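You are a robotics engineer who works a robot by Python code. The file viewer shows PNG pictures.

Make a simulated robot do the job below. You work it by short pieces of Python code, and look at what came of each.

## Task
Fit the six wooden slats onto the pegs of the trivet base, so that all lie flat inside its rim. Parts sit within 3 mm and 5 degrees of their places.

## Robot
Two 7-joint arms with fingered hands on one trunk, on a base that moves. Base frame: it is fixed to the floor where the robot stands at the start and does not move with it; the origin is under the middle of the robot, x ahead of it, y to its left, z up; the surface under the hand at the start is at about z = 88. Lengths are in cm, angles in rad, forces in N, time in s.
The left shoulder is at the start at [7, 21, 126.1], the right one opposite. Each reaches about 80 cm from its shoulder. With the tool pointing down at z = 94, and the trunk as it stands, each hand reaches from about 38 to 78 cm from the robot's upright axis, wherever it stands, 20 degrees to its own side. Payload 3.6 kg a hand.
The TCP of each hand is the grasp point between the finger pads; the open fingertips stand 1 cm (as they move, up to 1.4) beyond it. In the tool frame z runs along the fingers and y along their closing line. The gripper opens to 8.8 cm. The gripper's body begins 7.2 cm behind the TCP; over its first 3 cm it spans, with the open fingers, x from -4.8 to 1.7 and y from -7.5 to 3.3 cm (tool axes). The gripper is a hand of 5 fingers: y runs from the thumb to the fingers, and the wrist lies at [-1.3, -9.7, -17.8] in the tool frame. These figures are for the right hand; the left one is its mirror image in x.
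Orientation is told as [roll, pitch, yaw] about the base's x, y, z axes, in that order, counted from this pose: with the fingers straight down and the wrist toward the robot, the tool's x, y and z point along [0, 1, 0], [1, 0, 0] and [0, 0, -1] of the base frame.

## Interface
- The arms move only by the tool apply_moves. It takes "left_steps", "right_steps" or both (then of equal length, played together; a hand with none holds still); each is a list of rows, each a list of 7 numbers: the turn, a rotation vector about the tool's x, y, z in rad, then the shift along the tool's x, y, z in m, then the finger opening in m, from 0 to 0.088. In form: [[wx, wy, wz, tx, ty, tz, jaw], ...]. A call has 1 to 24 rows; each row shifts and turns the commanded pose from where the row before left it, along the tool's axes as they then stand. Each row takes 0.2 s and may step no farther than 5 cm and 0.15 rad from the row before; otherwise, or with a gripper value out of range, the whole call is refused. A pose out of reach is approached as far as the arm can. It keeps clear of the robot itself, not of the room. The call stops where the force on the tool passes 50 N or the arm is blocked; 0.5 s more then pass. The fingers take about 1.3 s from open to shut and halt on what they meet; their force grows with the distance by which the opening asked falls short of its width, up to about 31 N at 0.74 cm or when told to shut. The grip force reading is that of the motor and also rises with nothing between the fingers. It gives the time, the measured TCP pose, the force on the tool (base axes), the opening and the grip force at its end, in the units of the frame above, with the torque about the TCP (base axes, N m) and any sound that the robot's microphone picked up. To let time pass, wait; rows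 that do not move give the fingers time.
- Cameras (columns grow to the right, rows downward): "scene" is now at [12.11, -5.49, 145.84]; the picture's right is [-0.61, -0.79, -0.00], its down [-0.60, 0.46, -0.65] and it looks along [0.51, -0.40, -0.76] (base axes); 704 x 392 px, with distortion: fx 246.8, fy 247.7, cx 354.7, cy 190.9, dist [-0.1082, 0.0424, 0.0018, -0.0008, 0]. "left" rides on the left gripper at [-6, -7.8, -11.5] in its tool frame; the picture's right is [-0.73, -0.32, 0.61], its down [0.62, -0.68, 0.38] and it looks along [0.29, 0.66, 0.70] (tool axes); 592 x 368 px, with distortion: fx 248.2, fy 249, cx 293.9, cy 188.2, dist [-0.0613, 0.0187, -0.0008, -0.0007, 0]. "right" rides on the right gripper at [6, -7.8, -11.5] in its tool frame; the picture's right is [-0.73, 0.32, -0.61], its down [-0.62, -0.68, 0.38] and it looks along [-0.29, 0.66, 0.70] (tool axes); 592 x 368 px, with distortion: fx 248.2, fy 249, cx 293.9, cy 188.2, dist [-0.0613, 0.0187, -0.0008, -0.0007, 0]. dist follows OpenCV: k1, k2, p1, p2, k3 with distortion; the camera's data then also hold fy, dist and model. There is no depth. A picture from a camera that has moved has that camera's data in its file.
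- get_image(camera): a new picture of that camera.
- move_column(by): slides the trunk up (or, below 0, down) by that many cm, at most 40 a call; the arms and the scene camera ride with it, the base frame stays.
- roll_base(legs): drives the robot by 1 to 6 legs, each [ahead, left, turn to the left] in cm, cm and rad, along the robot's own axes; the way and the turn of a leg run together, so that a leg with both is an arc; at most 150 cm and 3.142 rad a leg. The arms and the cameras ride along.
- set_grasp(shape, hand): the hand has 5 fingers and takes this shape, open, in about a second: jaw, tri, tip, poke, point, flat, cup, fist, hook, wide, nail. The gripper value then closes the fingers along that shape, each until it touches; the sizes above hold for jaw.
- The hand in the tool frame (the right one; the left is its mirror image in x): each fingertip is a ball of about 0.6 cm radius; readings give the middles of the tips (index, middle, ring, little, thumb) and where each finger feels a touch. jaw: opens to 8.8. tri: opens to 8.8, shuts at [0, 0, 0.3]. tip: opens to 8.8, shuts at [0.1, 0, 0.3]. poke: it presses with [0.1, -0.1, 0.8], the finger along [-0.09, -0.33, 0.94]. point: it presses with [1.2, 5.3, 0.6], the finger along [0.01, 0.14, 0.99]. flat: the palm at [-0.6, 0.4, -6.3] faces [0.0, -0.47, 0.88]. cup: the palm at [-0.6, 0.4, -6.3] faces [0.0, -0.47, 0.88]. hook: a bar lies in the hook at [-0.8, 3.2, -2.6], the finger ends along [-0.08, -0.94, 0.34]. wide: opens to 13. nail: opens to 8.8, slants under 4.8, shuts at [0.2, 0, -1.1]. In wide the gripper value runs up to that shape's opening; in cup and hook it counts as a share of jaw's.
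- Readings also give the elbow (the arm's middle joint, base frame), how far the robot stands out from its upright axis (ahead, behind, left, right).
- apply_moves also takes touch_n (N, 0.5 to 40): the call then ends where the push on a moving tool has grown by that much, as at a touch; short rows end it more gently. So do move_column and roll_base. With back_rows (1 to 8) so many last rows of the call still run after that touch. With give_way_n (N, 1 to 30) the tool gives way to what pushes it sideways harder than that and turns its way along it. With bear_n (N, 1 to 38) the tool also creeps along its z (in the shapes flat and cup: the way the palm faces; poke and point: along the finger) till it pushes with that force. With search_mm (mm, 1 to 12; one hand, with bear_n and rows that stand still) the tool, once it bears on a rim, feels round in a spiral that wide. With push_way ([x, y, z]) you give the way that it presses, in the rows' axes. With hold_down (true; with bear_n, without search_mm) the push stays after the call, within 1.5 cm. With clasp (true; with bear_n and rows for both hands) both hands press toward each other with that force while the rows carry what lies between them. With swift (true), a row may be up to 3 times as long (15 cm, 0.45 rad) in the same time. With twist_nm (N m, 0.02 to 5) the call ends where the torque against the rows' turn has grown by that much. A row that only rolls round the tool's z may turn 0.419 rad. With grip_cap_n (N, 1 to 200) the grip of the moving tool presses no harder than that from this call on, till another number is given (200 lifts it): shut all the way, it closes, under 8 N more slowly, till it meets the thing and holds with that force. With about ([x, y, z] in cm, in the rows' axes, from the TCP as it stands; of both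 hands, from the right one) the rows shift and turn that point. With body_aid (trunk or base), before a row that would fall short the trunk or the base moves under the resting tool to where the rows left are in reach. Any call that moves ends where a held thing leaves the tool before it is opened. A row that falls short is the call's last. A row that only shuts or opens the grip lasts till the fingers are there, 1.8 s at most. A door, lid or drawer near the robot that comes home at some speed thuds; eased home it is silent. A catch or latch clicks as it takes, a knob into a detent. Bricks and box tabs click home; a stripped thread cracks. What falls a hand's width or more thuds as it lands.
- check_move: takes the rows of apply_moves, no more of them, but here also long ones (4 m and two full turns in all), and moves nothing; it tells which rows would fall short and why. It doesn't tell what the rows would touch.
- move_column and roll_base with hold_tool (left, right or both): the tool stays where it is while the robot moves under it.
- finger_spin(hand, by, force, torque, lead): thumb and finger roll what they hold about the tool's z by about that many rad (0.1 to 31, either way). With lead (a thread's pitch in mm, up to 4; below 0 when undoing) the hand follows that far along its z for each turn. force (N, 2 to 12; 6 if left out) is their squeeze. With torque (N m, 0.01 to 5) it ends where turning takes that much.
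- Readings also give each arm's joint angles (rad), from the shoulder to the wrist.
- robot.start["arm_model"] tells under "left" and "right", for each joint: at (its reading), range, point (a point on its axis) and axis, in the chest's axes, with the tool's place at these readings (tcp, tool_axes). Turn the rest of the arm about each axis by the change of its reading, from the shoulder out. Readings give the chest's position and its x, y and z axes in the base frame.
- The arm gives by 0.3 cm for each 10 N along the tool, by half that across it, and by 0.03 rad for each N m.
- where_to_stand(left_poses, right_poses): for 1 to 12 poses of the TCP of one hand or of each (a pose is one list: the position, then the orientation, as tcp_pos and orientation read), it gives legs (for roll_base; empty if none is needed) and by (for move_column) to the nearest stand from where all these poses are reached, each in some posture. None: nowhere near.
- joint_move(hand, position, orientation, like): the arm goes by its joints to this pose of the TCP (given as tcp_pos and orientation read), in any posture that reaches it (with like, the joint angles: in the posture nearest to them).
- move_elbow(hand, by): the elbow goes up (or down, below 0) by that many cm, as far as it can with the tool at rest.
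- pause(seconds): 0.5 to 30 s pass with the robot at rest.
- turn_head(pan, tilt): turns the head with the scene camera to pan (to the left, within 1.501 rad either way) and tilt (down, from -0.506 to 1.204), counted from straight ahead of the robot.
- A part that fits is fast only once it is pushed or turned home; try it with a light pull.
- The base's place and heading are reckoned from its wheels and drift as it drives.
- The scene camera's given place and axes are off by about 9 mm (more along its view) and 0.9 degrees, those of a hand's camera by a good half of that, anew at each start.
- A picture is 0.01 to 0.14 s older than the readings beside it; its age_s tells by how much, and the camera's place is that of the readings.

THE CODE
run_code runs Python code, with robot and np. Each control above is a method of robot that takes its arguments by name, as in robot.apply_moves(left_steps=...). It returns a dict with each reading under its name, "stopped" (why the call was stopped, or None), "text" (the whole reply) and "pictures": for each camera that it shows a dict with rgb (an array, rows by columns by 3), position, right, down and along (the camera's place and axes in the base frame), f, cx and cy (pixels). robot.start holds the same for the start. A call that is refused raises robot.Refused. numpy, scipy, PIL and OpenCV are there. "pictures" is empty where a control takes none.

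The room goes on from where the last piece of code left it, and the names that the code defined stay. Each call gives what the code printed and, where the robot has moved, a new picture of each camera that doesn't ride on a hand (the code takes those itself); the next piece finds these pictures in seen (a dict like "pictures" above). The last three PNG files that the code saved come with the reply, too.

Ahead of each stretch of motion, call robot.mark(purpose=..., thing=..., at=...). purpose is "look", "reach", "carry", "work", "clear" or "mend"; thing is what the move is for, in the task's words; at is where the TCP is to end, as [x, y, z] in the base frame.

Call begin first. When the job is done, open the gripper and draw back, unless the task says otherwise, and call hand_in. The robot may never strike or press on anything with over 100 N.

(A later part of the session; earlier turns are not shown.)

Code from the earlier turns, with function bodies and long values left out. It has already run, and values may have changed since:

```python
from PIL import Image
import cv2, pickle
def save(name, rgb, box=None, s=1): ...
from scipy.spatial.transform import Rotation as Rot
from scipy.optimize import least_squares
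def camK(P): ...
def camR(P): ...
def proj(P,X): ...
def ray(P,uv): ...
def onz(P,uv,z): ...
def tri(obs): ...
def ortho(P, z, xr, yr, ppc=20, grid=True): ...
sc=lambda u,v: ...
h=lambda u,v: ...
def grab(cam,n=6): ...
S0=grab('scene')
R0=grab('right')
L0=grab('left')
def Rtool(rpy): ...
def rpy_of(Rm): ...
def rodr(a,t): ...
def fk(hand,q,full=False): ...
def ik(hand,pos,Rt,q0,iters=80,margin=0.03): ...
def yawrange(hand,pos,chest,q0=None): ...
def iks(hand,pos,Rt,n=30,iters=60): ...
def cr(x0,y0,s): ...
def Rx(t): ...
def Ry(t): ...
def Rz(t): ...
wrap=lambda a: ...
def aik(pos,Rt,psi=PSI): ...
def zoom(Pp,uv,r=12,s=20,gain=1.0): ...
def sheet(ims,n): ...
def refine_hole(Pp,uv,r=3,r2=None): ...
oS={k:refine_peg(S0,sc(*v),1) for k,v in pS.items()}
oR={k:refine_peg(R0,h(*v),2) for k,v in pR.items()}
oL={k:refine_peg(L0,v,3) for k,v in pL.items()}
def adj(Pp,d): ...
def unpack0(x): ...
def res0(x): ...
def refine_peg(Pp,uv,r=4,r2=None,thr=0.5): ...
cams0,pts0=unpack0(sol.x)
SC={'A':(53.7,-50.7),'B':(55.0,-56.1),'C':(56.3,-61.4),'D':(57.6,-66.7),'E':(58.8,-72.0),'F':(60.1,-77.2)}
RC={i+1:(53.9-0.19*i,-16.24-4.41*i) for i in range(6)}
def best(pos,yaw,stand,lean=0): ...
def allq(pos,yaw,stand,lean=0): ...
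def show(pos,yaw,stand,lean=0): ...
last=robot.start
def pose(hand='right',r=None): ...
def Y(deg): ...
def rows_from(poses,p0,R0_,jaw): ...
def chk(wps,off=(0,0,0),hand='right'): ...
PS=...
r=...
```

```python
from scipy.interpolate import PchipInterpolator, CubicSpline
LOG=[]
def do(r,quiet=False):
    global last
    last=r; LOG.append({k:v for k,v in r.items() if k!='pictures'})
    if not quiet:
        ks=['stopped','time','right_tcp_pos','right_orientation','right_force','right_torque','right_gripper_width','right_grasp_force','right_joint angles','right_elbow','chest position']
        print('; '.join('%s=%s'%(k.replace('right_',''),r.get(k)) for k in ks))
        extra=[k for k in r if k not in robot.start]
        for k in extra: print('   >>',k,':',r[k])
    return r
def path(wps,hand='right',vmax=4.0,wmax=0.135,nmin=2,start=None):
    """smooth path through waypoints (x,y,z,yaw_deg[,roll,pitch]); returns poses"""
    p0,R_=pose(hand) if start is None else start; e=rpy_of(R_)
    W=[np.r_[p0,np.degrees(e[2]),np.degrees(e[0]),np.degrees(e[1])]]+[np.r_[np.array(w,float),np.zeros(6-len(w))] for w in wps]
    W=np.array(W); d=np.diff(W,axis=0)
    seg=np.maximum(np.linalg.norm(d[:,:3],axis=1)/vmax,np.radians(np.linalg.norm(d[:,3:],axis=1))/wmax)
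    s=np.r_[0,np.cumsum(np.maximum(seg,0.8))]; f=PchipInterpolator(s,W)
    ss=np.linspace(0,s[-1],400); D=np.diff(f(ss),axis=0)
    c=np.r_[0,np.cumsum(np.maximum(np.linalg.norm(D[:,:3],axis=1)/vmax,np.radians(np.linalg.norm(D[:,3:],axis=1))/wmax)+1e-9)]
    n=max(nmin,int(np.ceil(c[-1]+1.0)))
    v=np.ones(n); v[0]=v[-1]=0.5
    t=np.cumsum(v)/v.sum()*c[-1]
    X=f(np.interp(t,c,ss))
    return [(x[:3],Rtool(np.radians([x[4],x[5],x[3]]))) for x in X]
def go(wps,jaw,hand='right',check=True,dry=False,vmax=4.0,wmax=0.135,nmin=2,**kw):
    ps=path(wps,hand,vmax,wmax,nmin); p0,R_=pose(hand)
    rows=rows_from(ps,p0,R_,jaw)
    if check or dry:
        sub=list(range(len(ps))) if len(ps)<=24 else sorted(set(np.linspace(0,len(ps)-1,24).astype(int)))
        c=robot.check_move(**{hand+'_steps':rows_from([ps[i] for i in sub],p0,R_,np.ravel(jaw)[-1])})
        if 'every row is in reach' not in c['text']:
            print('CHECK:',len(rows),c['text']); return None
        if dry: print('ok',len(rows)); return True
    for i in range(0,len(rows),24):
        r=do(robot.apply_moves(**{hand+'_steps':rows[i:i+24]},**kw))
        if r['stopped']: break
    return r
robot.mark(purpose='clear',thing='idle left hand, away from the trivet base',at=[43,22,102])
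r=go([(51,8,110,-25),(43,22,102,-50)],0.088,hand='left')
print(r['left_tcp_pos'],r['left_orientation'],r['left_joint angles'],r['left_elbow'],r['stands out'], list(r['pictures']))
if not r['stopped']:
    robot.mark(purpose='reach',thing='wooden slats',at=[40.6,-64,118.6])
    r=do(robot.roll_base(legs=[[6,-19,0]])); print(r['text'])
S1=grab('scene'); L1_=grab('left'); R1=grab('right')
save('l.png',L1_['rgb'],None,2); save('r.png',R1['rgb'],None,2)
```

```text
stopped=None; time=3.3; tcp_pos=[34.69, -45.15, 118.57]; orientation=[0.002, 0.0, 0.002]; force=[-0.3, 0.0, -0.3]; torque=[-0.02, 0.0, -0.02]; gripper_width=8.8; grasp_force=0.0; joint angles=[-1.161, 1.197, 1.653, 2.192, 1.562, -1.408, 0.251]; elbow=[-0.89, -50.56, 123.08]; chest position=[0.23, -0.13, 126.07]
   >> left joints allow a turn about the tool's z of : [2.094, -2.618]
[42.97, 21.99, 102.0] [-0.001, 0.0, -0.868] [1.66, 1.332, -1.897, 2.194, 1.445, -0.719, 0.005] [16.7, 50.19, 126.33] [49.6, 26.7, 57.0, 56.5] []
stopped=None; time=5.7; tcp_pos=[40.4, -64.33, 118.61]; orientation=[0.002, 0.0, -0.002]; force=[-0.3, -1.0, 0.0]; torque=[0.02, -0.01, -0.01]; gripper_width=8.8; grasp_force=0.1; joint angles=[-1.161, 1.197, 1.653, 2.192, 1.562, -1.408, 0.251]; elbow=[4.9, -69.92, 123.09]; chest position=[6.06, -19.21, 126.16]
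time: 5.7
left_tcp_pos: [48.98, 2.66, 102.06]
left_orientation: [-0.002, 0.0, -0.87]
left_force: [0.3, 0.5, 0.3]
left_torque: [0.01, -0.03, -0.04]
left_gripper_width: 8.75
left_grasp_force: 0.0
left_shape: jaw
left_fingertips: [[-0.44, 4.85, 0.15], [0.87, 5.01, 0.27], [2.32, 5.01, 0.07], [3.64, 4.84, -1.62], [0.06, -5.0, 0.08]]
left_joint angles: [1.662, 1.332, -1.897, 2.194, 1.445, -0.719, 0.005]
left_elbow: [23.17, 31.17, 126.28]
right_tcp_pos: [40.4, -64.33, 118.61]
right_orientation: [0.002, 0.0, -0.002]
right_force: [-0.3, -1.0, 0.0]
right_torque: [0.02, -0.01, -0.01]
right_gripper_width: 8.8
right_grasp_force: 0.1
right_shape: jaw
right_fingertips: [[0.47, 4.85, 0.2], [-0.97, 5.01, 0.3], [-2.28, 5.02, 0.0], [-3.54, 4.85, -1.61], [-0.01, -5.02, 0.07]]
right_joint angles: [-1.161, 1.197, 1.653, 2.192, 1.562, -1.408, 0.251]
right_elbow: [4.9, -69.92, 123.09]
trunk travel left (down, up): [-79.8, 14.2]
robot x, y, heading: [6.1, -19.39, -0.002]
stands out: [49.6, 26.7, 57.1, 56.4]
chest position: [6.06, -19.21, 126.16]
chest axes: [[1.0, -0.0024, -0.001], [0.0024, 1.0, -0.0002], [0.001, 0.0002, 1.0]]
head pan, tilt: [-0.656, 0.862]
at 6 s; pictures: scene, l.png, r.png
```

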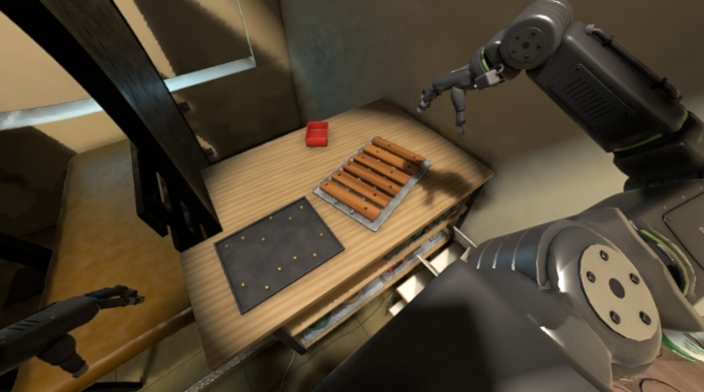

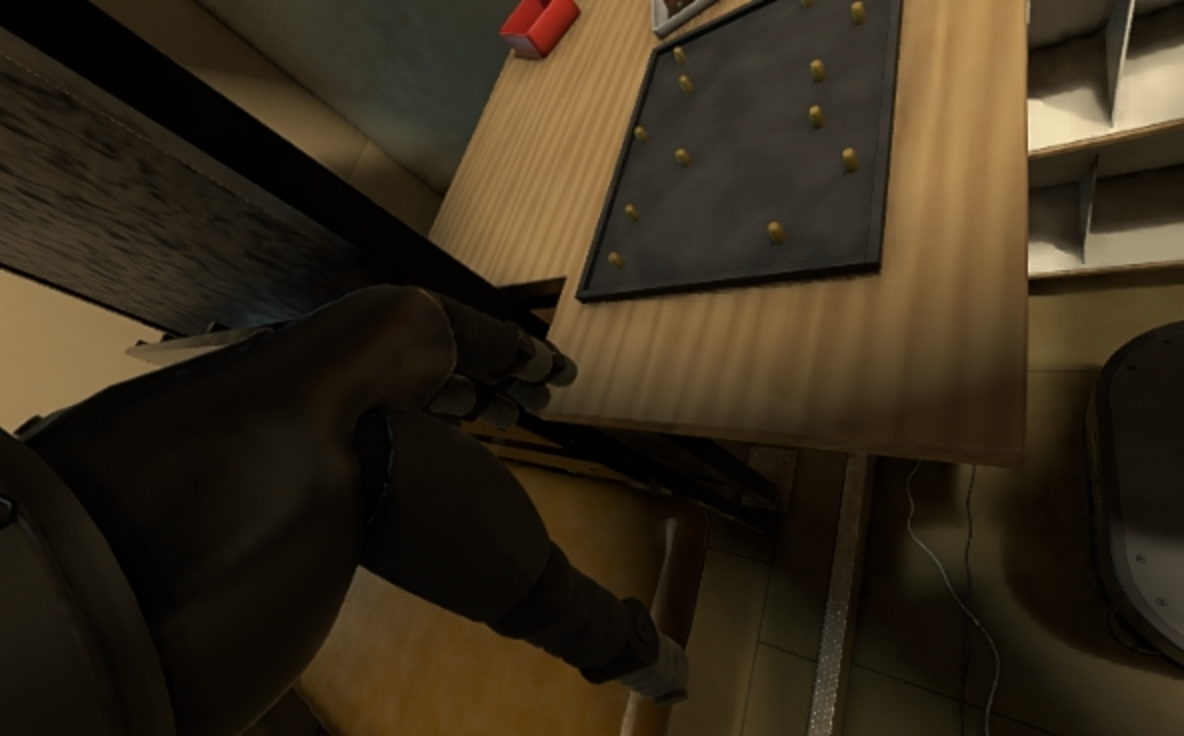

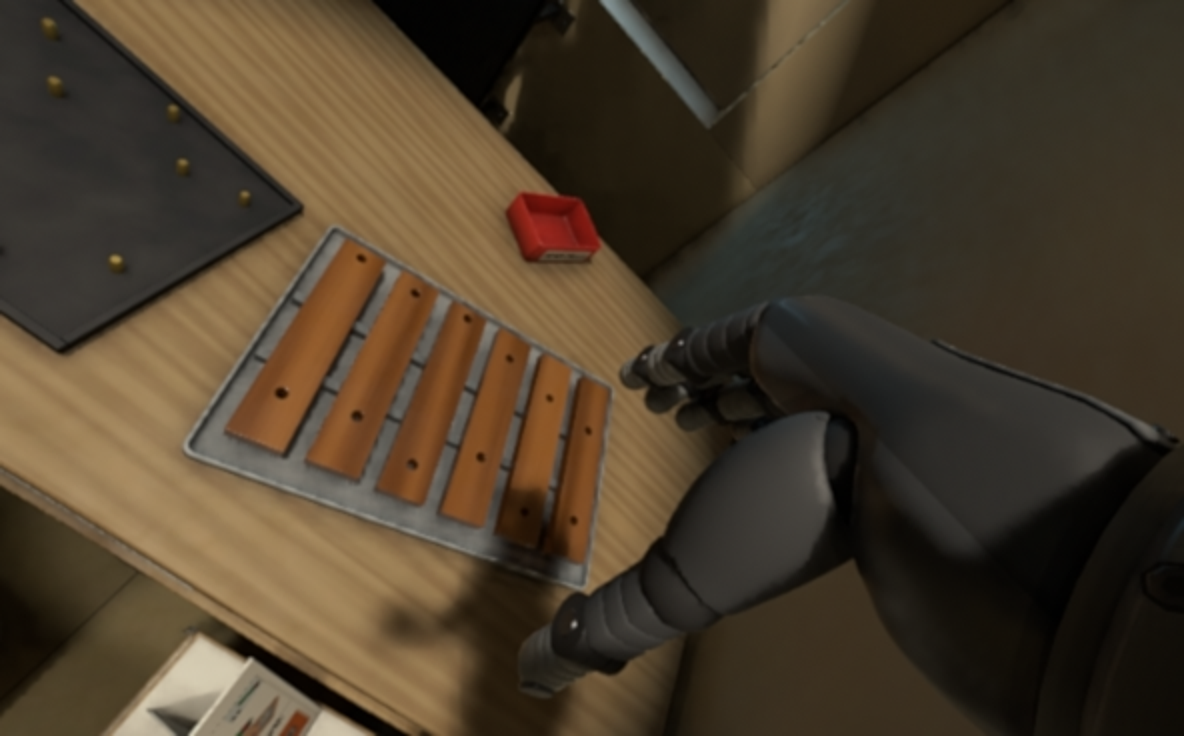

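```python
PEGS=['p%d%s'%(i,s) for i in range(1,7) for s in 'fn']; HOLES=[k+s for k in 'ABCDEF' for s in 'fn']
FR=[dict(cam='scene',P=S0,ep=0,obs=dict(oS)),dict(cam='right',P=R0,ep=0,obs=dict(oR)),dict(cam='left',P=L0,ep=0,obs=dict(oL))]
def camadj(Pp,mount,noise=np.zeros(6),odo=None):
    M=camR(Pp); pos=np.asarray(Pp['position'],float)+M.T@mount[:3]+noise[:3]
    M=Rot.from_rotvec(mount[3:]).as_matrix().T@M@Rot.from_rotvec(noise[3:]).as_matrix().T
    if odo is not None:
        Ro=Rz(odo[2]); pos=Ro@pos+[odo[0],odo[1],0]; M=M@Ro.T
    Q=dict(Pp); Q['right'],Q['down'],Q['along']=M; Q['position']=pos; return Q
CAMS=['scene','right','left']
EST=dict(mount={c:np.zeros(6) for c in CAMS},odo=np.zeros(3),pts={k:v.copy() for k,v in pts0.items()})
def ba(verbose=True):
    names=sorted({k for f in FR for k in f['obs']}); nf=len(FR)
    x0=np.r_[np.concatenate([EST['mount'][c] for c in CAMS]),EST['odo'],EST['pts']['p1f'][2],EST['pts']['Af'][2],
             np.concatenate([EST['pts'][k][:2] for k in names]),np.concatenate([f.get('noise',np.zeros(6)) for f in FR])]
    o=23+2*len(names)
    def un(x):
        pts={k:np.r_[x[23+2*i:25+2*i],x[21] if k[0]=='p' else x[22]] for i,k in enumerate(names)}
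        cams=[camadj(f['P'],x[6*CAMS.index(f['cam']):][:6],x[o+6*i:o+6*i+6],x[18:21] if f['ep']==0 else None) for i,f in enumerate(FR)]
        return cams,pts
    def res(x):
        cams,pts=un(x); r=[]
        for c,f in zip(cams,FR):
            ks=list(f['obs']); X=np.array([pts[k] for k in ks]); dist=np.linalg.norm(X-c['position'],axis=1)
            sg=np.hypot(0.15,0.012*248/dist)[:,None]
            r.append(((proj(c,X)-np.array([f['obs'][k] for k in ks]))/sg).ravel())
        r.append(x[:21]/np.r_[[.6]*3,[.01]*3,[.35]*3,[.006]*3,[.35]*3,[.006]*3,.5,.5,.01])
        r.append(x[o:]/np.tile([.08]*3+[.0015]*3,nf))
        return np.concatenate(r)
    s=least_squares(res,x0,loss='soft_l1',f_scale=2.0,x_scale='jac'); x=s.x
    cams,pts=un(x); EST['pts'].update(pts); EST['odo']=x[18:21]
    for i,c in enumerate(CAMS): EST['mount'][c]=x[6*i:6*i+6]
    for i,f in enumerate(FR): f['noise']=x[o+6*i:o+6*i+6]; f['C']=cams[i]
    sd=np.sqrt(np.diag(np.linalg.inv(s.jac.T@s.jac)))
    if verbose:
        for i,c in enumerate(CAMS): print(c,x[6*i:6*i+6],'+-',sd[6*i:6*i+6])
        print('odo',x[18:21],'zpeg %.2f zslat %.2f'%(x[21],x[22]),sd[21:25])
        for i,f in enumerate(FR):
            ks=list(f['obs']); e=proj(f['C'],[pts[k] for k in ks])-np.array([f['obs'][k] for k in ks]); en=np.linalg.norm(e,axis=1)
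            print(i,f['cam'],len(ks),'rms %.2f worst %s %.2f'%(np.sqrt(np.mean(e**2)),ks[en.argmax()],en.max()),f['noise'])
        for k in ['p1','p2','p3','p4','p5','p6']+list('ABCDEF'):
            a_,b_=EST['pts'][k+'f'],EST['pts'][k+'n']; d=a_-b_; print(k,a_[:2],b_[:2],round(np.linalg.norm(d),2),round(np.degrees(np.arctan2(d[1],d[0])),2))
def detect(Pp,C,keys,pts=None,sr=None):
    pts=pts or EST['pts']; obs={}
    for k in keys:
        X=pts[k]; Xc=camR(C)@(X-C['position'])
        if Xc[2]<3 or np.hypot(Xc[0],Xc[1])/Xc[2]>1.7: continue
        uv=proj(C,X)[0]; ppc=248/Xc[2]
        if not(4<uv[0]<Pp['rgb'].shape[1]-4 and 4<uv[1]<Pp['rgb'].shape[0]-4): continue
        r_=sr or max(2,int(round(0.45*ppc))); r2=max(2,int(round(0.75*ppc)))
        o=refine_peg(Pp,uv,r_,r2,0.35 if ppc<5 else 0.5) if k[0]=='p' else refine_hole(Pp,uv,r_,r2)
        if o is not None and np.all(np.isfinite(o)): obs[k]=o
    return obs
def overlay(Pp,obs,C=None,keys=(),s=2,gain=1.3,lines=(),pts=None,box=None):
    pts=pts or EST['pts']
    im=np.clip(Pp['rgb']*gain,0,255).astype(np.uint8); x0,y0=0,0
    if box: x0,y0=box[:2]; im=im[box[1]:box[3],box[0]:box[2]]
    im=cv2.resize(im,None,fx=s,fy=s,interpolation=cv2.INTER_CUBIC)
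    T=lambda uv:(int(round((uv[0]-x0+.5)*s-.5)),int(round((uv[1]-y0+.5)*s-.5)))
    for k,uv in obs.items(): cv2.drawMarker(im,T(uv),(255,0,0),cv2.MARKER_CROSS,7,1); cv2.putText(im,k,(T(uv)[0]+8,T(uv)[1]-8),0,.4,(255,255,255),1)
    for k in keys:
        uv=proj(C,pts[k])[0]
        if np.abs(uv).max()<2000: cv2.circle(im,T(uv),5,(0,255,255),1)
    for Ln in lines:
        Ln=np.asarray(Ln); Ln=np.vstack([np.linspace(Ln[i],Ln[i+1],8) for i in range(len(Ln)-1)]); uv=proj(C,Ln)
        for i in range(len(uv)-1):
            if np.abs(uv[i:i+2]).max()<2000: cv2.line(im,T(uv[i]),T(uv[i+1]),(0,255,0),1,cv2.LINE_AA)
    return im
ba(False)
new=[]
for cam,Pp,nm in (('scene',S1,'a'),('right',R1,'b'),('left',L1_,'c')):
    C=camadj(Pp,EST['mount'][cam]); keys=PEGS+(HOLES if cam!='left' else [])
    obs=detect(Pp,C,keys,sr=2 if cam=='scene' else 5); new.append(dict(cam=cam,P=Pp,ep=1,obs=obs))
    Image.fromarray(overlay(Pp,obs,C,keys,5 if cam=='scene' else 3,box={'scene':(200,120,450,320),'right':(0,0,340,310),'left':(270,0,480,170)}[cam])).save(nm+'.png')
```

```text
at 6 s; pictures: a.png, b.png, c.png
```

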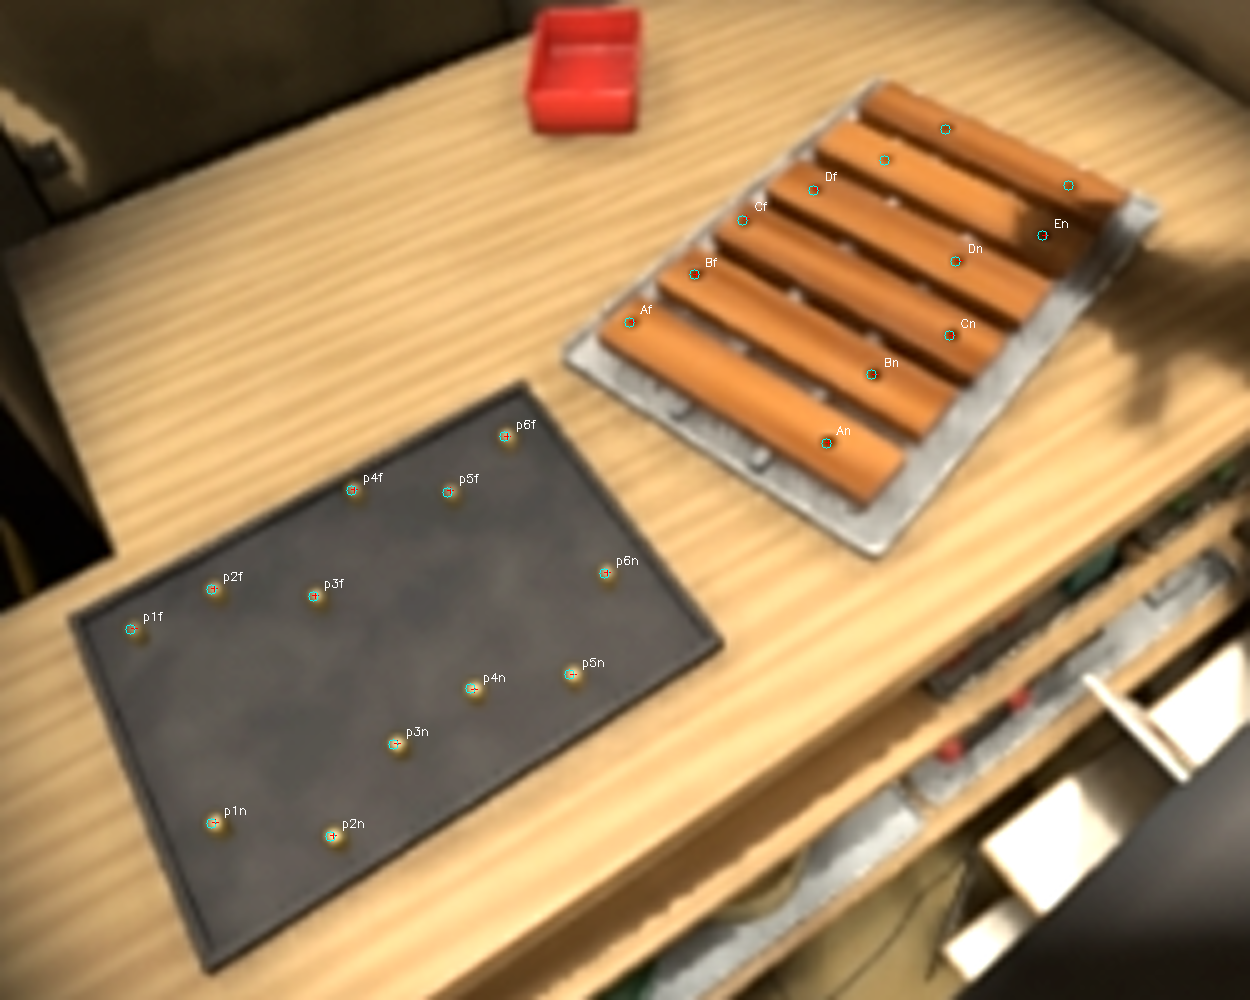

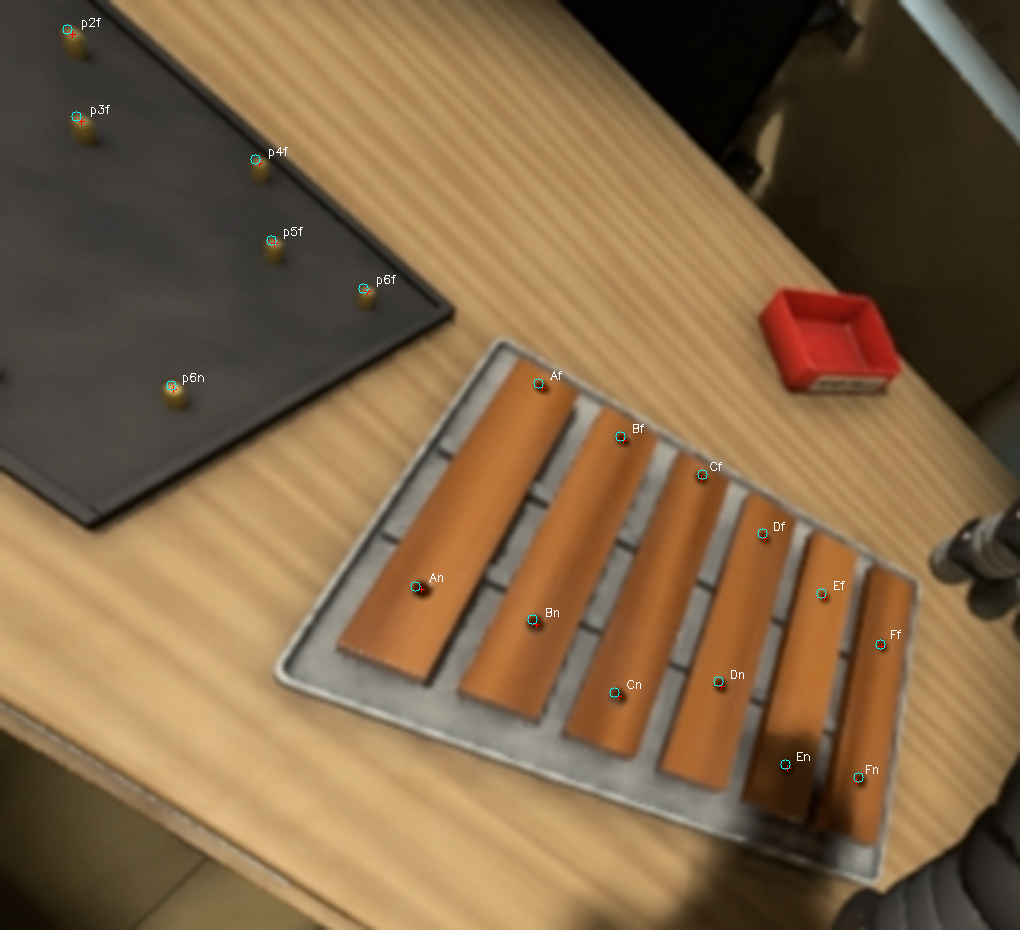

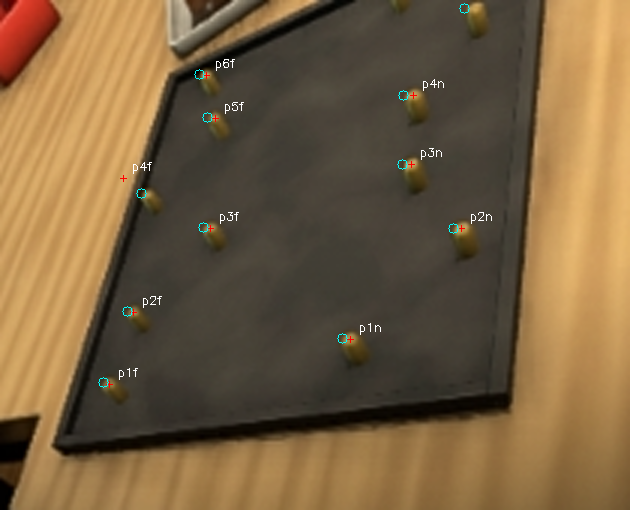

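```python
new[2]['obs'].pop('p4f',None); new[0]['obs'].pop('En',None); new[1]['obs'].pop('En',None)
FR+=new[:2]
ba()
def stand(): c=last['chest position']; return (c[0],c[1],last['robot x, y, heading'][2],c[2])
for p,y in [((50,-55,106),50),((51,-55,104),60),((48,-58,106),40)]:
    print(p,y); show(p,y,stand())
Q,mg,E=allq((51,-55,104),60,stand())
idx=[i for i in range(55,80)]; i=idx[np.argmax(mg[0,idx])]; qt=Q[0,i]; print(qt)
q0=np.array(last['right_joint angles'])
for t in np.linspace(0,1,9):
    p,Rm,pts_,_=fk('right',q0+(qt-q0)*t,True); c=np.array(last['chest position'])
    print(round(t,2),p+c,np.degrees(rpy_of(Rm)),'elbow',pts_[3]+c,'wrist',pts_[5]+c)
```

```text
scene [ 0.34   0.084 -0.516  0.001  0.006  0.014] +- [0.314 0.335 0.434 0.003 0.004 0.004]
right [-0.398 -0.198 -0.283  0.005  0.005 -0.008] +- [0.329 0.305 0.27  0.003 0.003 0.004]
left [ 0.337 -0.553  0.198  0.003  0.003 -0.009] +- [0.3   0.348 0.306 0.005 0.005 0.005]
odo [-0.004 -0.081 -0.001] zpeg 89.80 zslat 90.75 [0.521 0.513 0.421 0.327]
0 scene 24 rms 0.13 worst Fn 0.39 [-0.035  0.006  0.012 -0.    -0.    -0.   ]
1 right 21 rms 0.11 worst Cf 0.43 [ 0.017  0.015 -0.02  -0.     0.    -0.   ]
2 left 5 rms 0.06 worst p2f 0.11 [ 0.017 -0.023 -0.008 -0.    -0.     0.   ]
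3 scene 20 rms 0.13 worst Cf 0.54 [ 0.025 -0.007 -0.006  0.     0.    -0.   ]
4 right 17 rms 0.14 worst Cf 0.60 [-0.025  0.009  0.022 -0.    -0.001  0.   ]
p1 [ 61.829 -16.882] [ 49.464 -16.29 ] 12.38 -2.74
p2 [ 61.413 -21.268] [ 45.481 -20.539] 15.95 -2.62
p3 [ 57.632 -25.503] [ 47.687 -25.038] 9.96 -2.68
p4 [ 62.586 -30.15 ] [ 47.908 -29.471] 14.69 -2.65
p5 [ 59.045 -34.381] [ 45.514 -33.789] 13.54 -2.51
p6 [ 60.428 -38.835] [ 49.29  -38.349] 11.15 -2.5
A [ 62.42  -49.024] [ 47.987 -52.526] 14.85 13.64
B [ 63.29  -54.513] [ 50.093 -57.77 ] 13.59 13.87
C [ 65.176 -59.844] [ 49.493 -63.5  ] 16.1 13.12
D [ 64.64  -65.496] [ 53.743 -68.188] 11.22 13.87
E [ 63.961 -71.284] [ 51.95  -74.293] 12.38 14.06
F [ 63.875 -76.906] [ 54.015 -79.115] 10.1 12.63
(50, -55, 106) 50
    br 0 psi 136 168 m 0.20 [ 2.26  0.04  2.36  1.9  -1.7  -1.21 -2.53] [ 32. -24.  18.]
    br 0 psi 268 296 m 0.45 [ 1.25  1.54 -1.33  1.9   1.91 -0.96 -0.64] [ 11. -51.  -0.]
    br 1 psi 136 168 m 0.20 [2.26 0.04 2.36 1.9  1.44 1.21 0.61] [ 32. -24.  18.]
    br 1 psi 268 296 m 0.45 [ 1.25  1.54 -1.33  1.9  -1.24  0.96  2.5 ] [ 11. -51.  -0.]
(51, -55, 104) 60
    br 0 psi 140 164 m 0.16 [ 2.18  0.08  2.39  1.78 -1.77 -1.26 -2.59] [ 33. -25.  16.]
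    br 0 psi 256 296 m 0.44 [ 1.67  1.46 -1.81  1.78  2.05 -0.98 -0.92] [ 13. -51.  -0.]
    br 1 psi 140 164 m 0.16 [2.18 0.08 2.39 1.78 1.37 1.26 0.55] [ 33. -25.  16.]
    br 1 psi 256 296 m 0.44 [ 1.67  1.46 -1.81  1.78 -1.09  0.98  2.22] [ 13. -51.  -0.]
(48, -58, 106) 40
    br 0 psi 136 180 m 0.23 [ 2.32  0.13  2.33  1.96 -1.68 -1.12 -2.51] [ 30. -27.  19.]
    br 0 psi 272 300 m 0.37 [-0.66  1.42  0.68  1.96  1.74 -1.04 -0.48] [  7. -52.  -4.]
    br 1 psi 136 180 m 0.23 [2.32 0.13 2.33 1.96 1.46 1.12 0.63] [ 30. -27.  19.]
    br 1 psi 272 300 m 0.34 [-0.66  1.42  0.68  1.96 -1.4   1.04  2.66] [  7. -52.  -4.]
[ 1.666  1.459 -1.813  1.781  2.052 -0.976 -0.917]
0.0 [ 40.262 -64.015 118.789] [-0.033 -0.144  0.096] elbow [  4.91  -69.645 123.091] wrist [ 30.536 -65.277 136.55 ]
0.12 [ 43.017 -60.35  115.389] [ 6.208 -0.669 12.119] elbow [  7.945 -69.857 120.232] wrist [ 34.016 -65.528 132.82 ]
0.25 [ 45.643 -56.154 113.081] [ 9.539 -2.458 24.369] elbow [ 11.431 -69.891 118.772] wrist [ 37.881 -64.267 129.981]
0.38 [ 47.726 -52.354 111.455] [10.169 -4.016 35.756] elbow [ 14.779 -69.83  118.665] wrist [ 41.464 -62.259 128.018]
0.5 [ 49.205 -49.714 110.074] [ 8.951 -4.46  45.435] elbow [ 17.51  -69.756 119.648] wrist [ 44.341 -60.369 126.641]
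0.62 [ 50.212 -48.705 108.687] [ 6.823 -3.713 52.769] elbow [ 19.321 -69.737 121.323] wrist [ 46.359 -59.337 125.533]
0.75 [ 50.87  -49.438 107.234] [ 4.429 -2.267 57.486] elbow [ 20.106 -69.808 123.237] wrist [ 47.513 -59.599 124.472]
0.88 [ 51.178 -51.666 105.723] [ 2.068 -0.796 59.758] elbow [ 19.942 -69.97  124.969] wrist [ 47.822 -61.202 123.315]
1.0 [ 51.056 -54.862 104.091] [-0.148  0.156 60.125] elbow [ 19.063 -70.193 126.18 ] wrist [ 47.313 -63.822 121.906]
at 6 s; pictures: none, as the robot has not moved
```

```python
tp=(53,-52.5,103); ty=92
show(tp,ty,stand())
Q,mg,E=allq(tp,ty,stand())
idx=[i for i in range(55,80)]; i=idx[np.argmax(mg[0,idx])]; qt=Q[0,i]; print(qt,mg[0,i])
for t in np.linspace(0,1,7):
    p,Rm,pts_,_=fk('right',q0+(qt-q0)*t,True); c=np.array(last['chest position'])
    print(round(t,2),p+c,np.degrees(rpy_of(Rm)),'elbow',pts_[3]+c)
robot.mark(purpose='reach',thing='first wooden slat',at=[53.9,-51.1,90.7])
r=do(robot.set_grasp(shape='tri',hand='right')); print(r['right_fingertips'])
r=do(robot.joint_move(hand='right',position=list(map(float,tp)),orientation=[0,0,float(np.radians(ty))],like=[float(v) for v in qt]))
R2=grab('right'); S2=grab('scene'); T2=last
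C=camadj(R2,EST['mount']['right']); obs=detect(R2,C,PEGS+HOLES)
Image.fromarray(overlay(R2,obs,C,PEGS+HOLES,2)).save('a.png')
```

```text
br 0 psi 152 156 m 0.04 [ 2.1   0.1   2.52  1.51 -2.1  -1.37 -2.73] [ 34. -26.  13.]
    br 0 psi 240 276 m 0.27 [ 1.97  1.13 -2.3   1.51  2.46 -1.15 -1.6 ] [ 21. -48.   4.]
    br 1 psi 152 156 m 0.04 [2.1  0.1  2.52 1.51 1.05 1.37 0.41] [ 34. -26.  13.]
    br 1 psi 240 276 m 0.27 [ 1.97  1.13 -2.3   1.51 -0.68  1.15  1.55] [ 21. -48.   4.]
[ 1.967  1.132 -2.299  1.51   2.462 -1.147 -1.596] 0.26628592332404755
0.0 [ 40.262 -64.015 118.789] [-0.033 -0.144  0.096] elbow [  4.91  -69.645 123.091]
0.17 [ 42.828 -59.04  112.382] [12.055 -0.308 20.167] elbow [  8.564 -69.388 117.901]
0.33 [ 45.967 -51.66  108.494] [18.177 -6.815 42.055] elbow [ 14.254 -68.722 115.099]
0.5 [ 48.23  -44.827 106.271] [ 17.155 -12.578  62.92 ] elbow [ 20.44  -67.86  115.442]
0.67 [ 49.705 -41.52  104.376] [ 12.227 -13.006  80.017] elbow [ 25.466 -67.107 118.773]
0.83 [ 51.376 -43.866 102.815] [ 6.481 -7.978 90.149] elbow [ 28.02  -66.738 124.186]
1.0 [ 53.064 -52.39  103.092] [-0.111  0.23  92.124] elbow [ 27.363 -66.869 130.304]
stopped=None; time=6.6; tcp_pos=[40.34, -64.43, 118.56]; orientation=[0.002, 0.002, -0.002]; force=[-0.1, 0.3, 0.0]; torque=[-0.03, 0.02, -0.01]; gripper_width=8.63; grasp_force=0.0; joint angles=[-1.161, 1.197, 1.653, 2.192, 1.562, -1.408, 0.251]; elbow=[4.9, -69.92, 123.09]; chest position=[6.23, -19.3, 126.21]
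[[0.75, 4.91, 0.14], [-0.68, 4.98, 0.23], [-2.12, -0.57, -4.27], [-3.15, -0.72, -4.58], [-0.01, -5.02, 0.07]]
stopped=None; time=12.1; tcp_pos=[53.01, -52.41, 103.02]; orientation=[0.0, -0.003, 1.606]; force=[-1.0, 0.3, 0.3]; torque=[-0.01, -0.01, -0.01]; gripper_width=8.63; grasp_force=0.1; joint angles=[1.85, 1.175, -2.14, 1.531, 2.379, -1.168, -1.546]; elbow=[26.71, -67.86, 129.42]; chest position=[6.29, -19.24, 126.82]
at 12 s; pictures: scene, a.png
```

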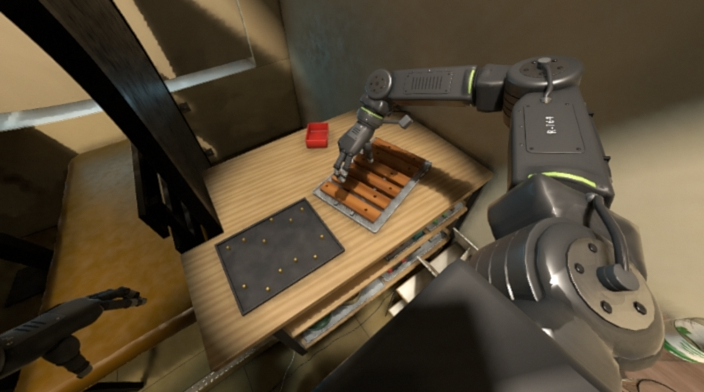

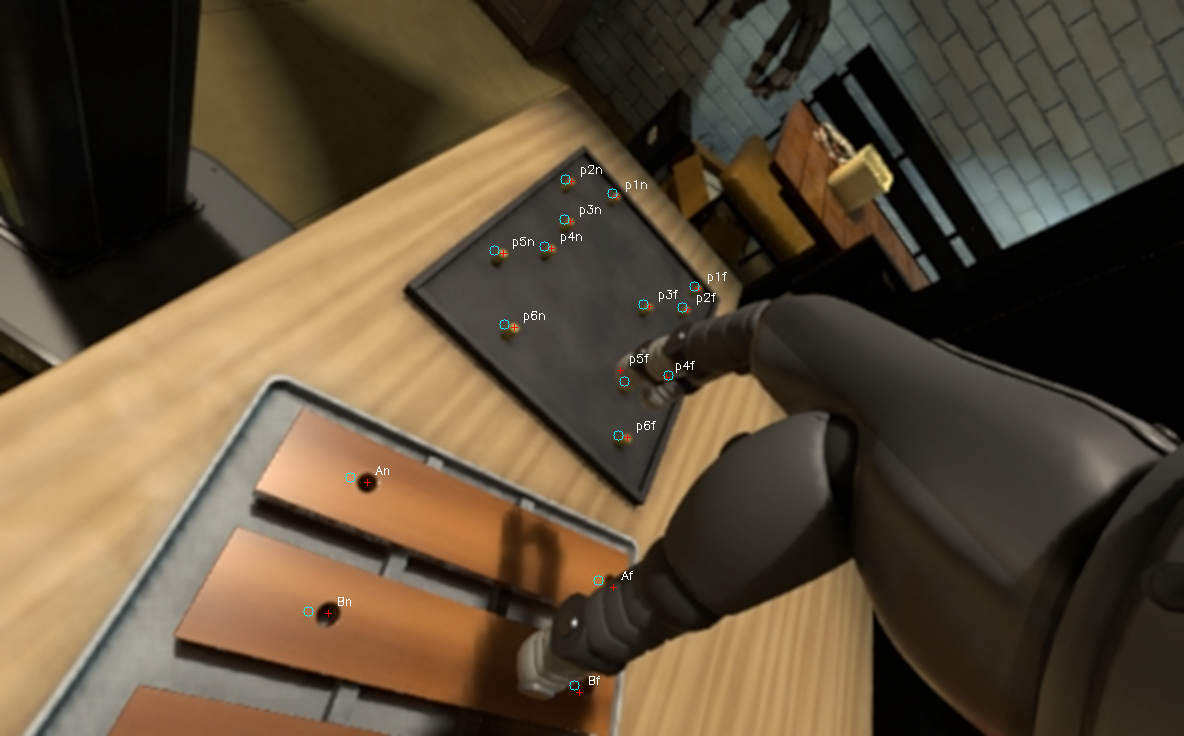

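```python
for k in ('p5f','p4f','Af','Bf'): obs.pop(k,None)
obs['An']=refine_hole(R2,obs['An'],2,9); obs['Bn']=refine_hole(R2,obs['Bn'],2,10)
FR.append(dict(cam='right',P=R2,ep=1,obs=obs))
ba()
save('a.png',R2['rgb'],(60,180,330,368),4.5)
Image.fromarray(sheet([zoom(R2,p,16,12,1.3) for p in [obs['An'],obs['Bn'],(130,246),(92,320),obs['p6n'],obs['p5n']]],3)).save('b.png')
```

```text
scene [ 0.148  0.08  -0.135  0.004  0.004  0.014] +- [0.212 0.257 0.303 0.002 0.003 0.004]
right [-0.74  -0.605 -0.259  0.007  0.009 -0.007] +- [0.186 0.158 0.201 0.003 0.002 0.003]
left [ 0.232 -0.595  0.137  0.002  0.001 -0.009] +- [0.242 0.265 0.25  0.005 0.005 0.005]
odo [ 0.033 -0.337  0.   ] zpeg 90.32 zslat 91.23 [0.369 0.374 0.175 0.135]
0 scene 24 rms 0.14 worst Fn 0.40 [-0.033 -0.003  0.013 -0.    -0.    -0.001]
1 right 21 rms 0.13 worst An 0.55 [ 0.016  0.016 -0.035  0.     0.001  0.   ]
2 left 5 rms 0.05 worst p1n 0.08 [ 0.017 -0.021 -0.003 -0.    -0.     0.   ]
3 scene 20 rms 0.13 worst Cf 0.53 [ 0.029  0.002 -0.012  0.     0.     0.   ]
4 right 17 rms 0.13 worst Cf 0.65 [-0.015  0.008  0.067  0.    -0.     0.002]
5 right 12 rms 0.12 worst An 0.42 [-0.014 -0.002 -0.026  0.001 -0.001 -0.002]
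p1 [ 61.811 -16.899] [ 49.576 -16.344] 12.25 -2.6
p2 [ 61.412 -21.238] [ 45.633 -20.546] 15.79 -2.51
p3 [ 57.675 -25.427] [ 47.823 -24.974] 9.86 -2.63
p4 [ 62.587 -30.007] [ 48.037 -29.349] 14.56 -2.59
p5 [ 59.084 -34.194] [ 45.673 -33.609] 13.42 -2.5
p6 [ 60.475 -38.598] [ 49.433 -38.121] 11.05 -2.47
A [ 62.463 -48.664] [ 48.194 -52.152] 14.69 13.74
B [ 63.334 -54.096] [ 50.236 -57.3  ] 13.48 13.74
C [ 65.22  -59.378] [ 49.664 -62.978] 15.97 13.03
D [ 64.691 -64.972] [ 53.881 -67.621] 11.13 13.77
E [ 64.025 -70.706] [ 52.123 -73.644] 12.26 13.86
F [ 63.948 -76.272] [ 54.162 -78.441] 10.02 12.5
at 12 s; pictures: a.png, b.png
```

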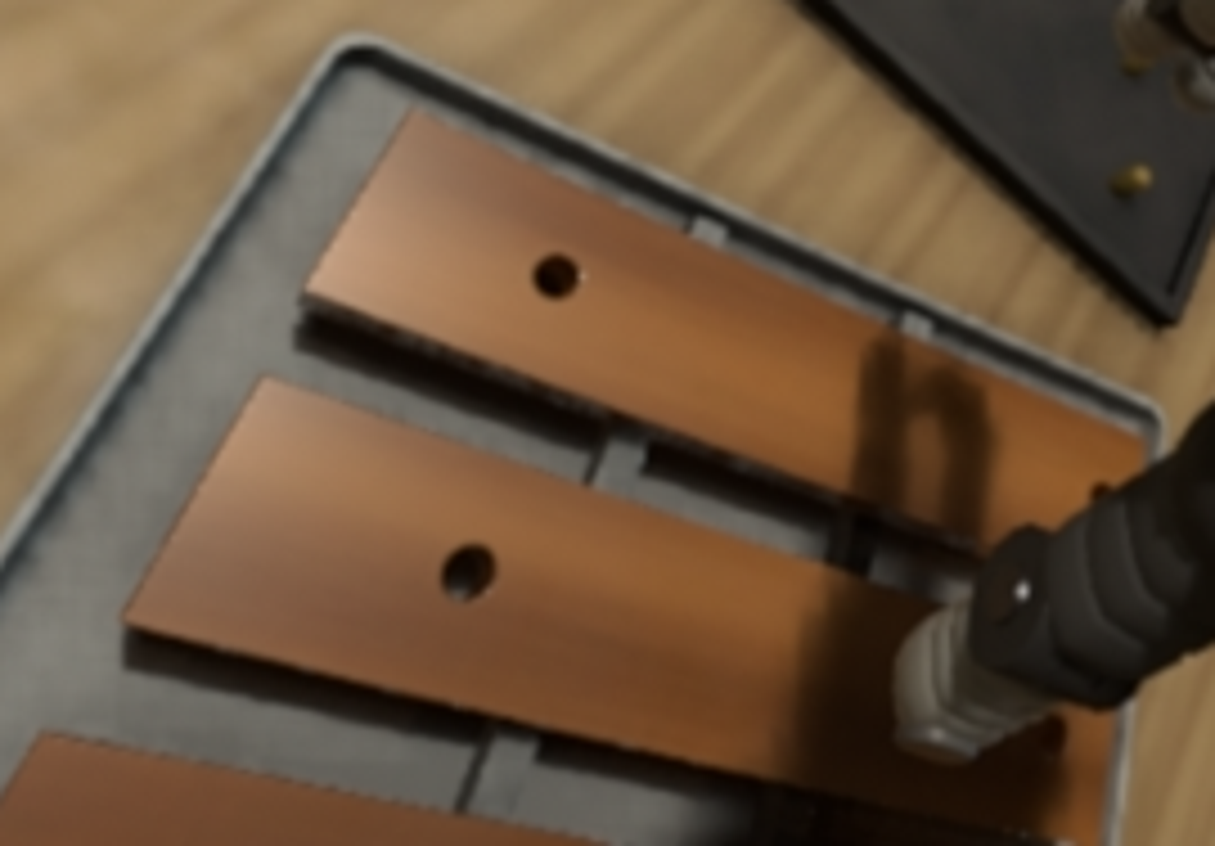

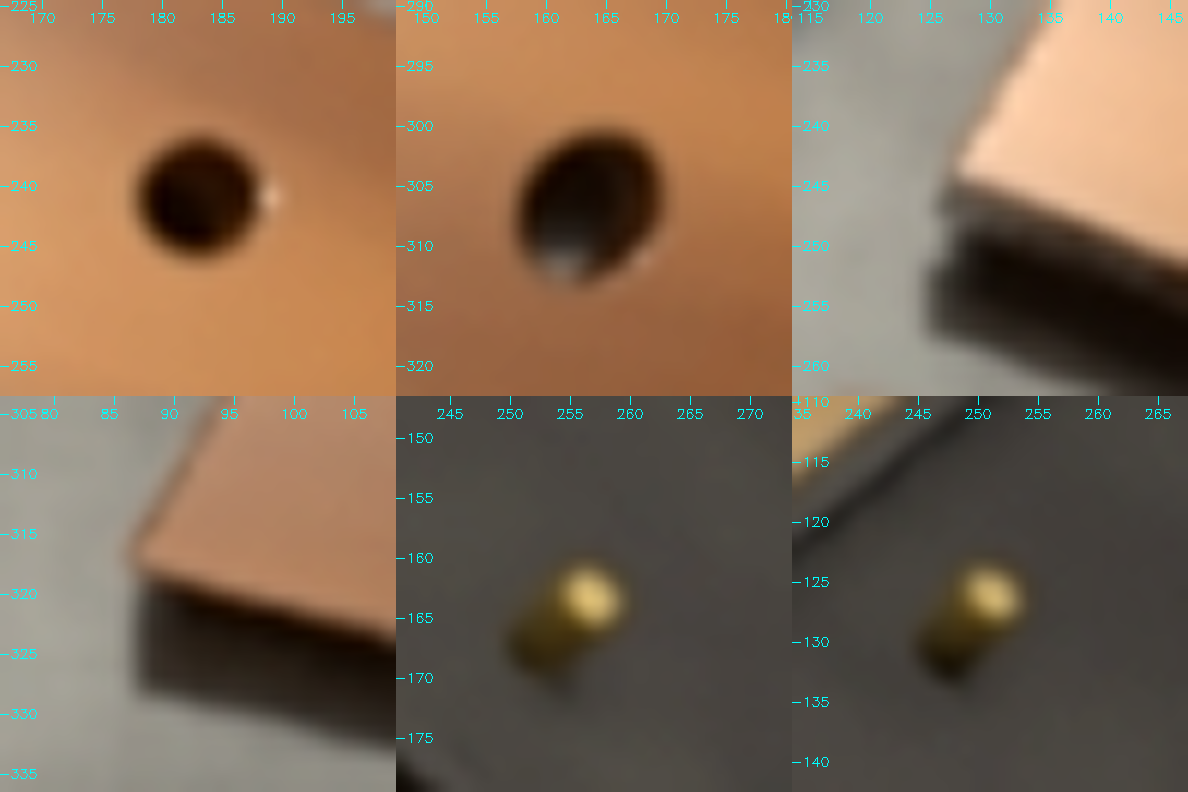

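```python
C2=FR[5]['C']; zs=EST['pts']['An'][2]; zp=EST['pts']['p6n'][2]
a=cr(60,180,4.5)
cor=onz(C2,[a(414,107),a(303,292),a(266,376),a(123,620),a(43,733)],zs); print(cor)
print('widthA',np.linalg.norm(cor[0]-cor[1]),'widthB',np.linalg.norm(cor[2]-cor[3]),'gap',np.linalg.norm(cor[1]-cor[2]),np.linalg.norm(cor[3]-cor[4]))
print('endA->hole',np.linalg.norm((cor[0]+cor[1])/2-EST['pts']['An']),'endB',np.linalg.norm((cor[2]+cor[3])/2-EST['pts']['Bn']))
print('side px per cm',proj(C2,cor[1]-[0,0,1])-proj(C2,cor[1]),proj(C2,cor[1]))
print('hole',np.linalg.norm(np.diff(onz(C2,[(177.7,241),(188.2,241)],zs),axis=0)),np.linalg.norm(np.diff(onz(C2,[(183,235.7),(183,246.2)],zs),axis=0)))
print('hole B through',proj(C2,EST['pts']['Bn']-[0,0,1])-proj(C2,EST['pts']['Bn']))
X=EST['pts']['p6n']; print('peg',proj(C2,[X,X-[0,0,1]]))
# nominal mount in the tool frame
def mount_nom(Pp,r,hand='right'):
    p,Rm=pose(hand,r); return Rm.T@(Pp['position']-p), camR(Pp)@Rm
m1=mount_nom(R2,T2); m0=mount_nom(R0,robot.start); print(m1,m0)
MP=(m0[0]+m1[0])/2; U,_,Vt=np.linalg.svd(m0[1]+m1[1]); MR=U@Vt
def toolcam(Pp=None,mount=None):
    Q=dict(Pp or R2); Q['position']=MP; Q['right'],Q['down'],Q['along']=MR
    return camadj(Q,EST['mount']['right'] if mount is None else mount)
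def ball(Ct,c,r=0.6,n=24):
    d=np.asarray(c,float)-Ct['position']; d/=np.linalg.norm(d); u=np.cross(d,[1,0,0]); u/=np.linalg.norm(u); v=np.cross(d,u)
    t=np.linspace(0,2*np.pi,n); return np.asarray(c)+r*(np.cos(t)[:,None]*u+np.sin(t)[:,None]*v)
Ct=toolcam(); print(Ct['position'])
tips=np.array(T2['right_fingertips'])
ims=[overlay(R2,{},Ct,(),8,1.8,[ball(Ct,t) for t in tips[[0,1,4]]],box=b) for b in [(295,155,375,215),(240,295,320,355)]]
tips=np.array(robot.start['right_fingertips'])
ims+=[overlay(R1,{},Ct,(),8,1.8,[ball(Ct,t) for t in tips[[0,1,2,4]]],box=b) for b in [(295,160,375,220),(240,295,320,355)]]
Image.fromarray(sheet(ims,2)).save('a.png')
```

```text
[[ 44.005 -51.165  91.23 ]
 [ 44.934 -55.057  91.23 ]
 [ 45.453 -56.471  91.23 ]
 [ 46.363 -60.241  91.23 ]
 [ 46.583 -61.762  91.23 ]]
widthA 4.001353355703257 widthB 3.878051694527056 gap 1.5063861845767998 1.5366594570040146
endA->hole 3.846618466055163 endB 4.45494225029856
side px per cm [[-1.609  2.675]] [[126.944 244.5  ]]
hole 0.9209074031760982 0.9584412770123136
hole B through [[-2.899  0.503]]
peg [[256.688 163.312]
 [252.87  166.698]]
(array([  6.062,  -7.877, -11.554]), array([[-0.726,  0.324, -0.606],
       [-0.623, -0.682,  0.382],
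       [-0.29 ,  0.655,  0.698]])) (array([  5.938,  -7.737, -11.486]), array([[-0.726,  0.324, -0.606],
       [-0.623, -0.683,  0.382],
       [-0.291,  0.655,  0.698]]))
[  6.99   -7.803 -11.483]
at 12 s; pictures: a.png
```

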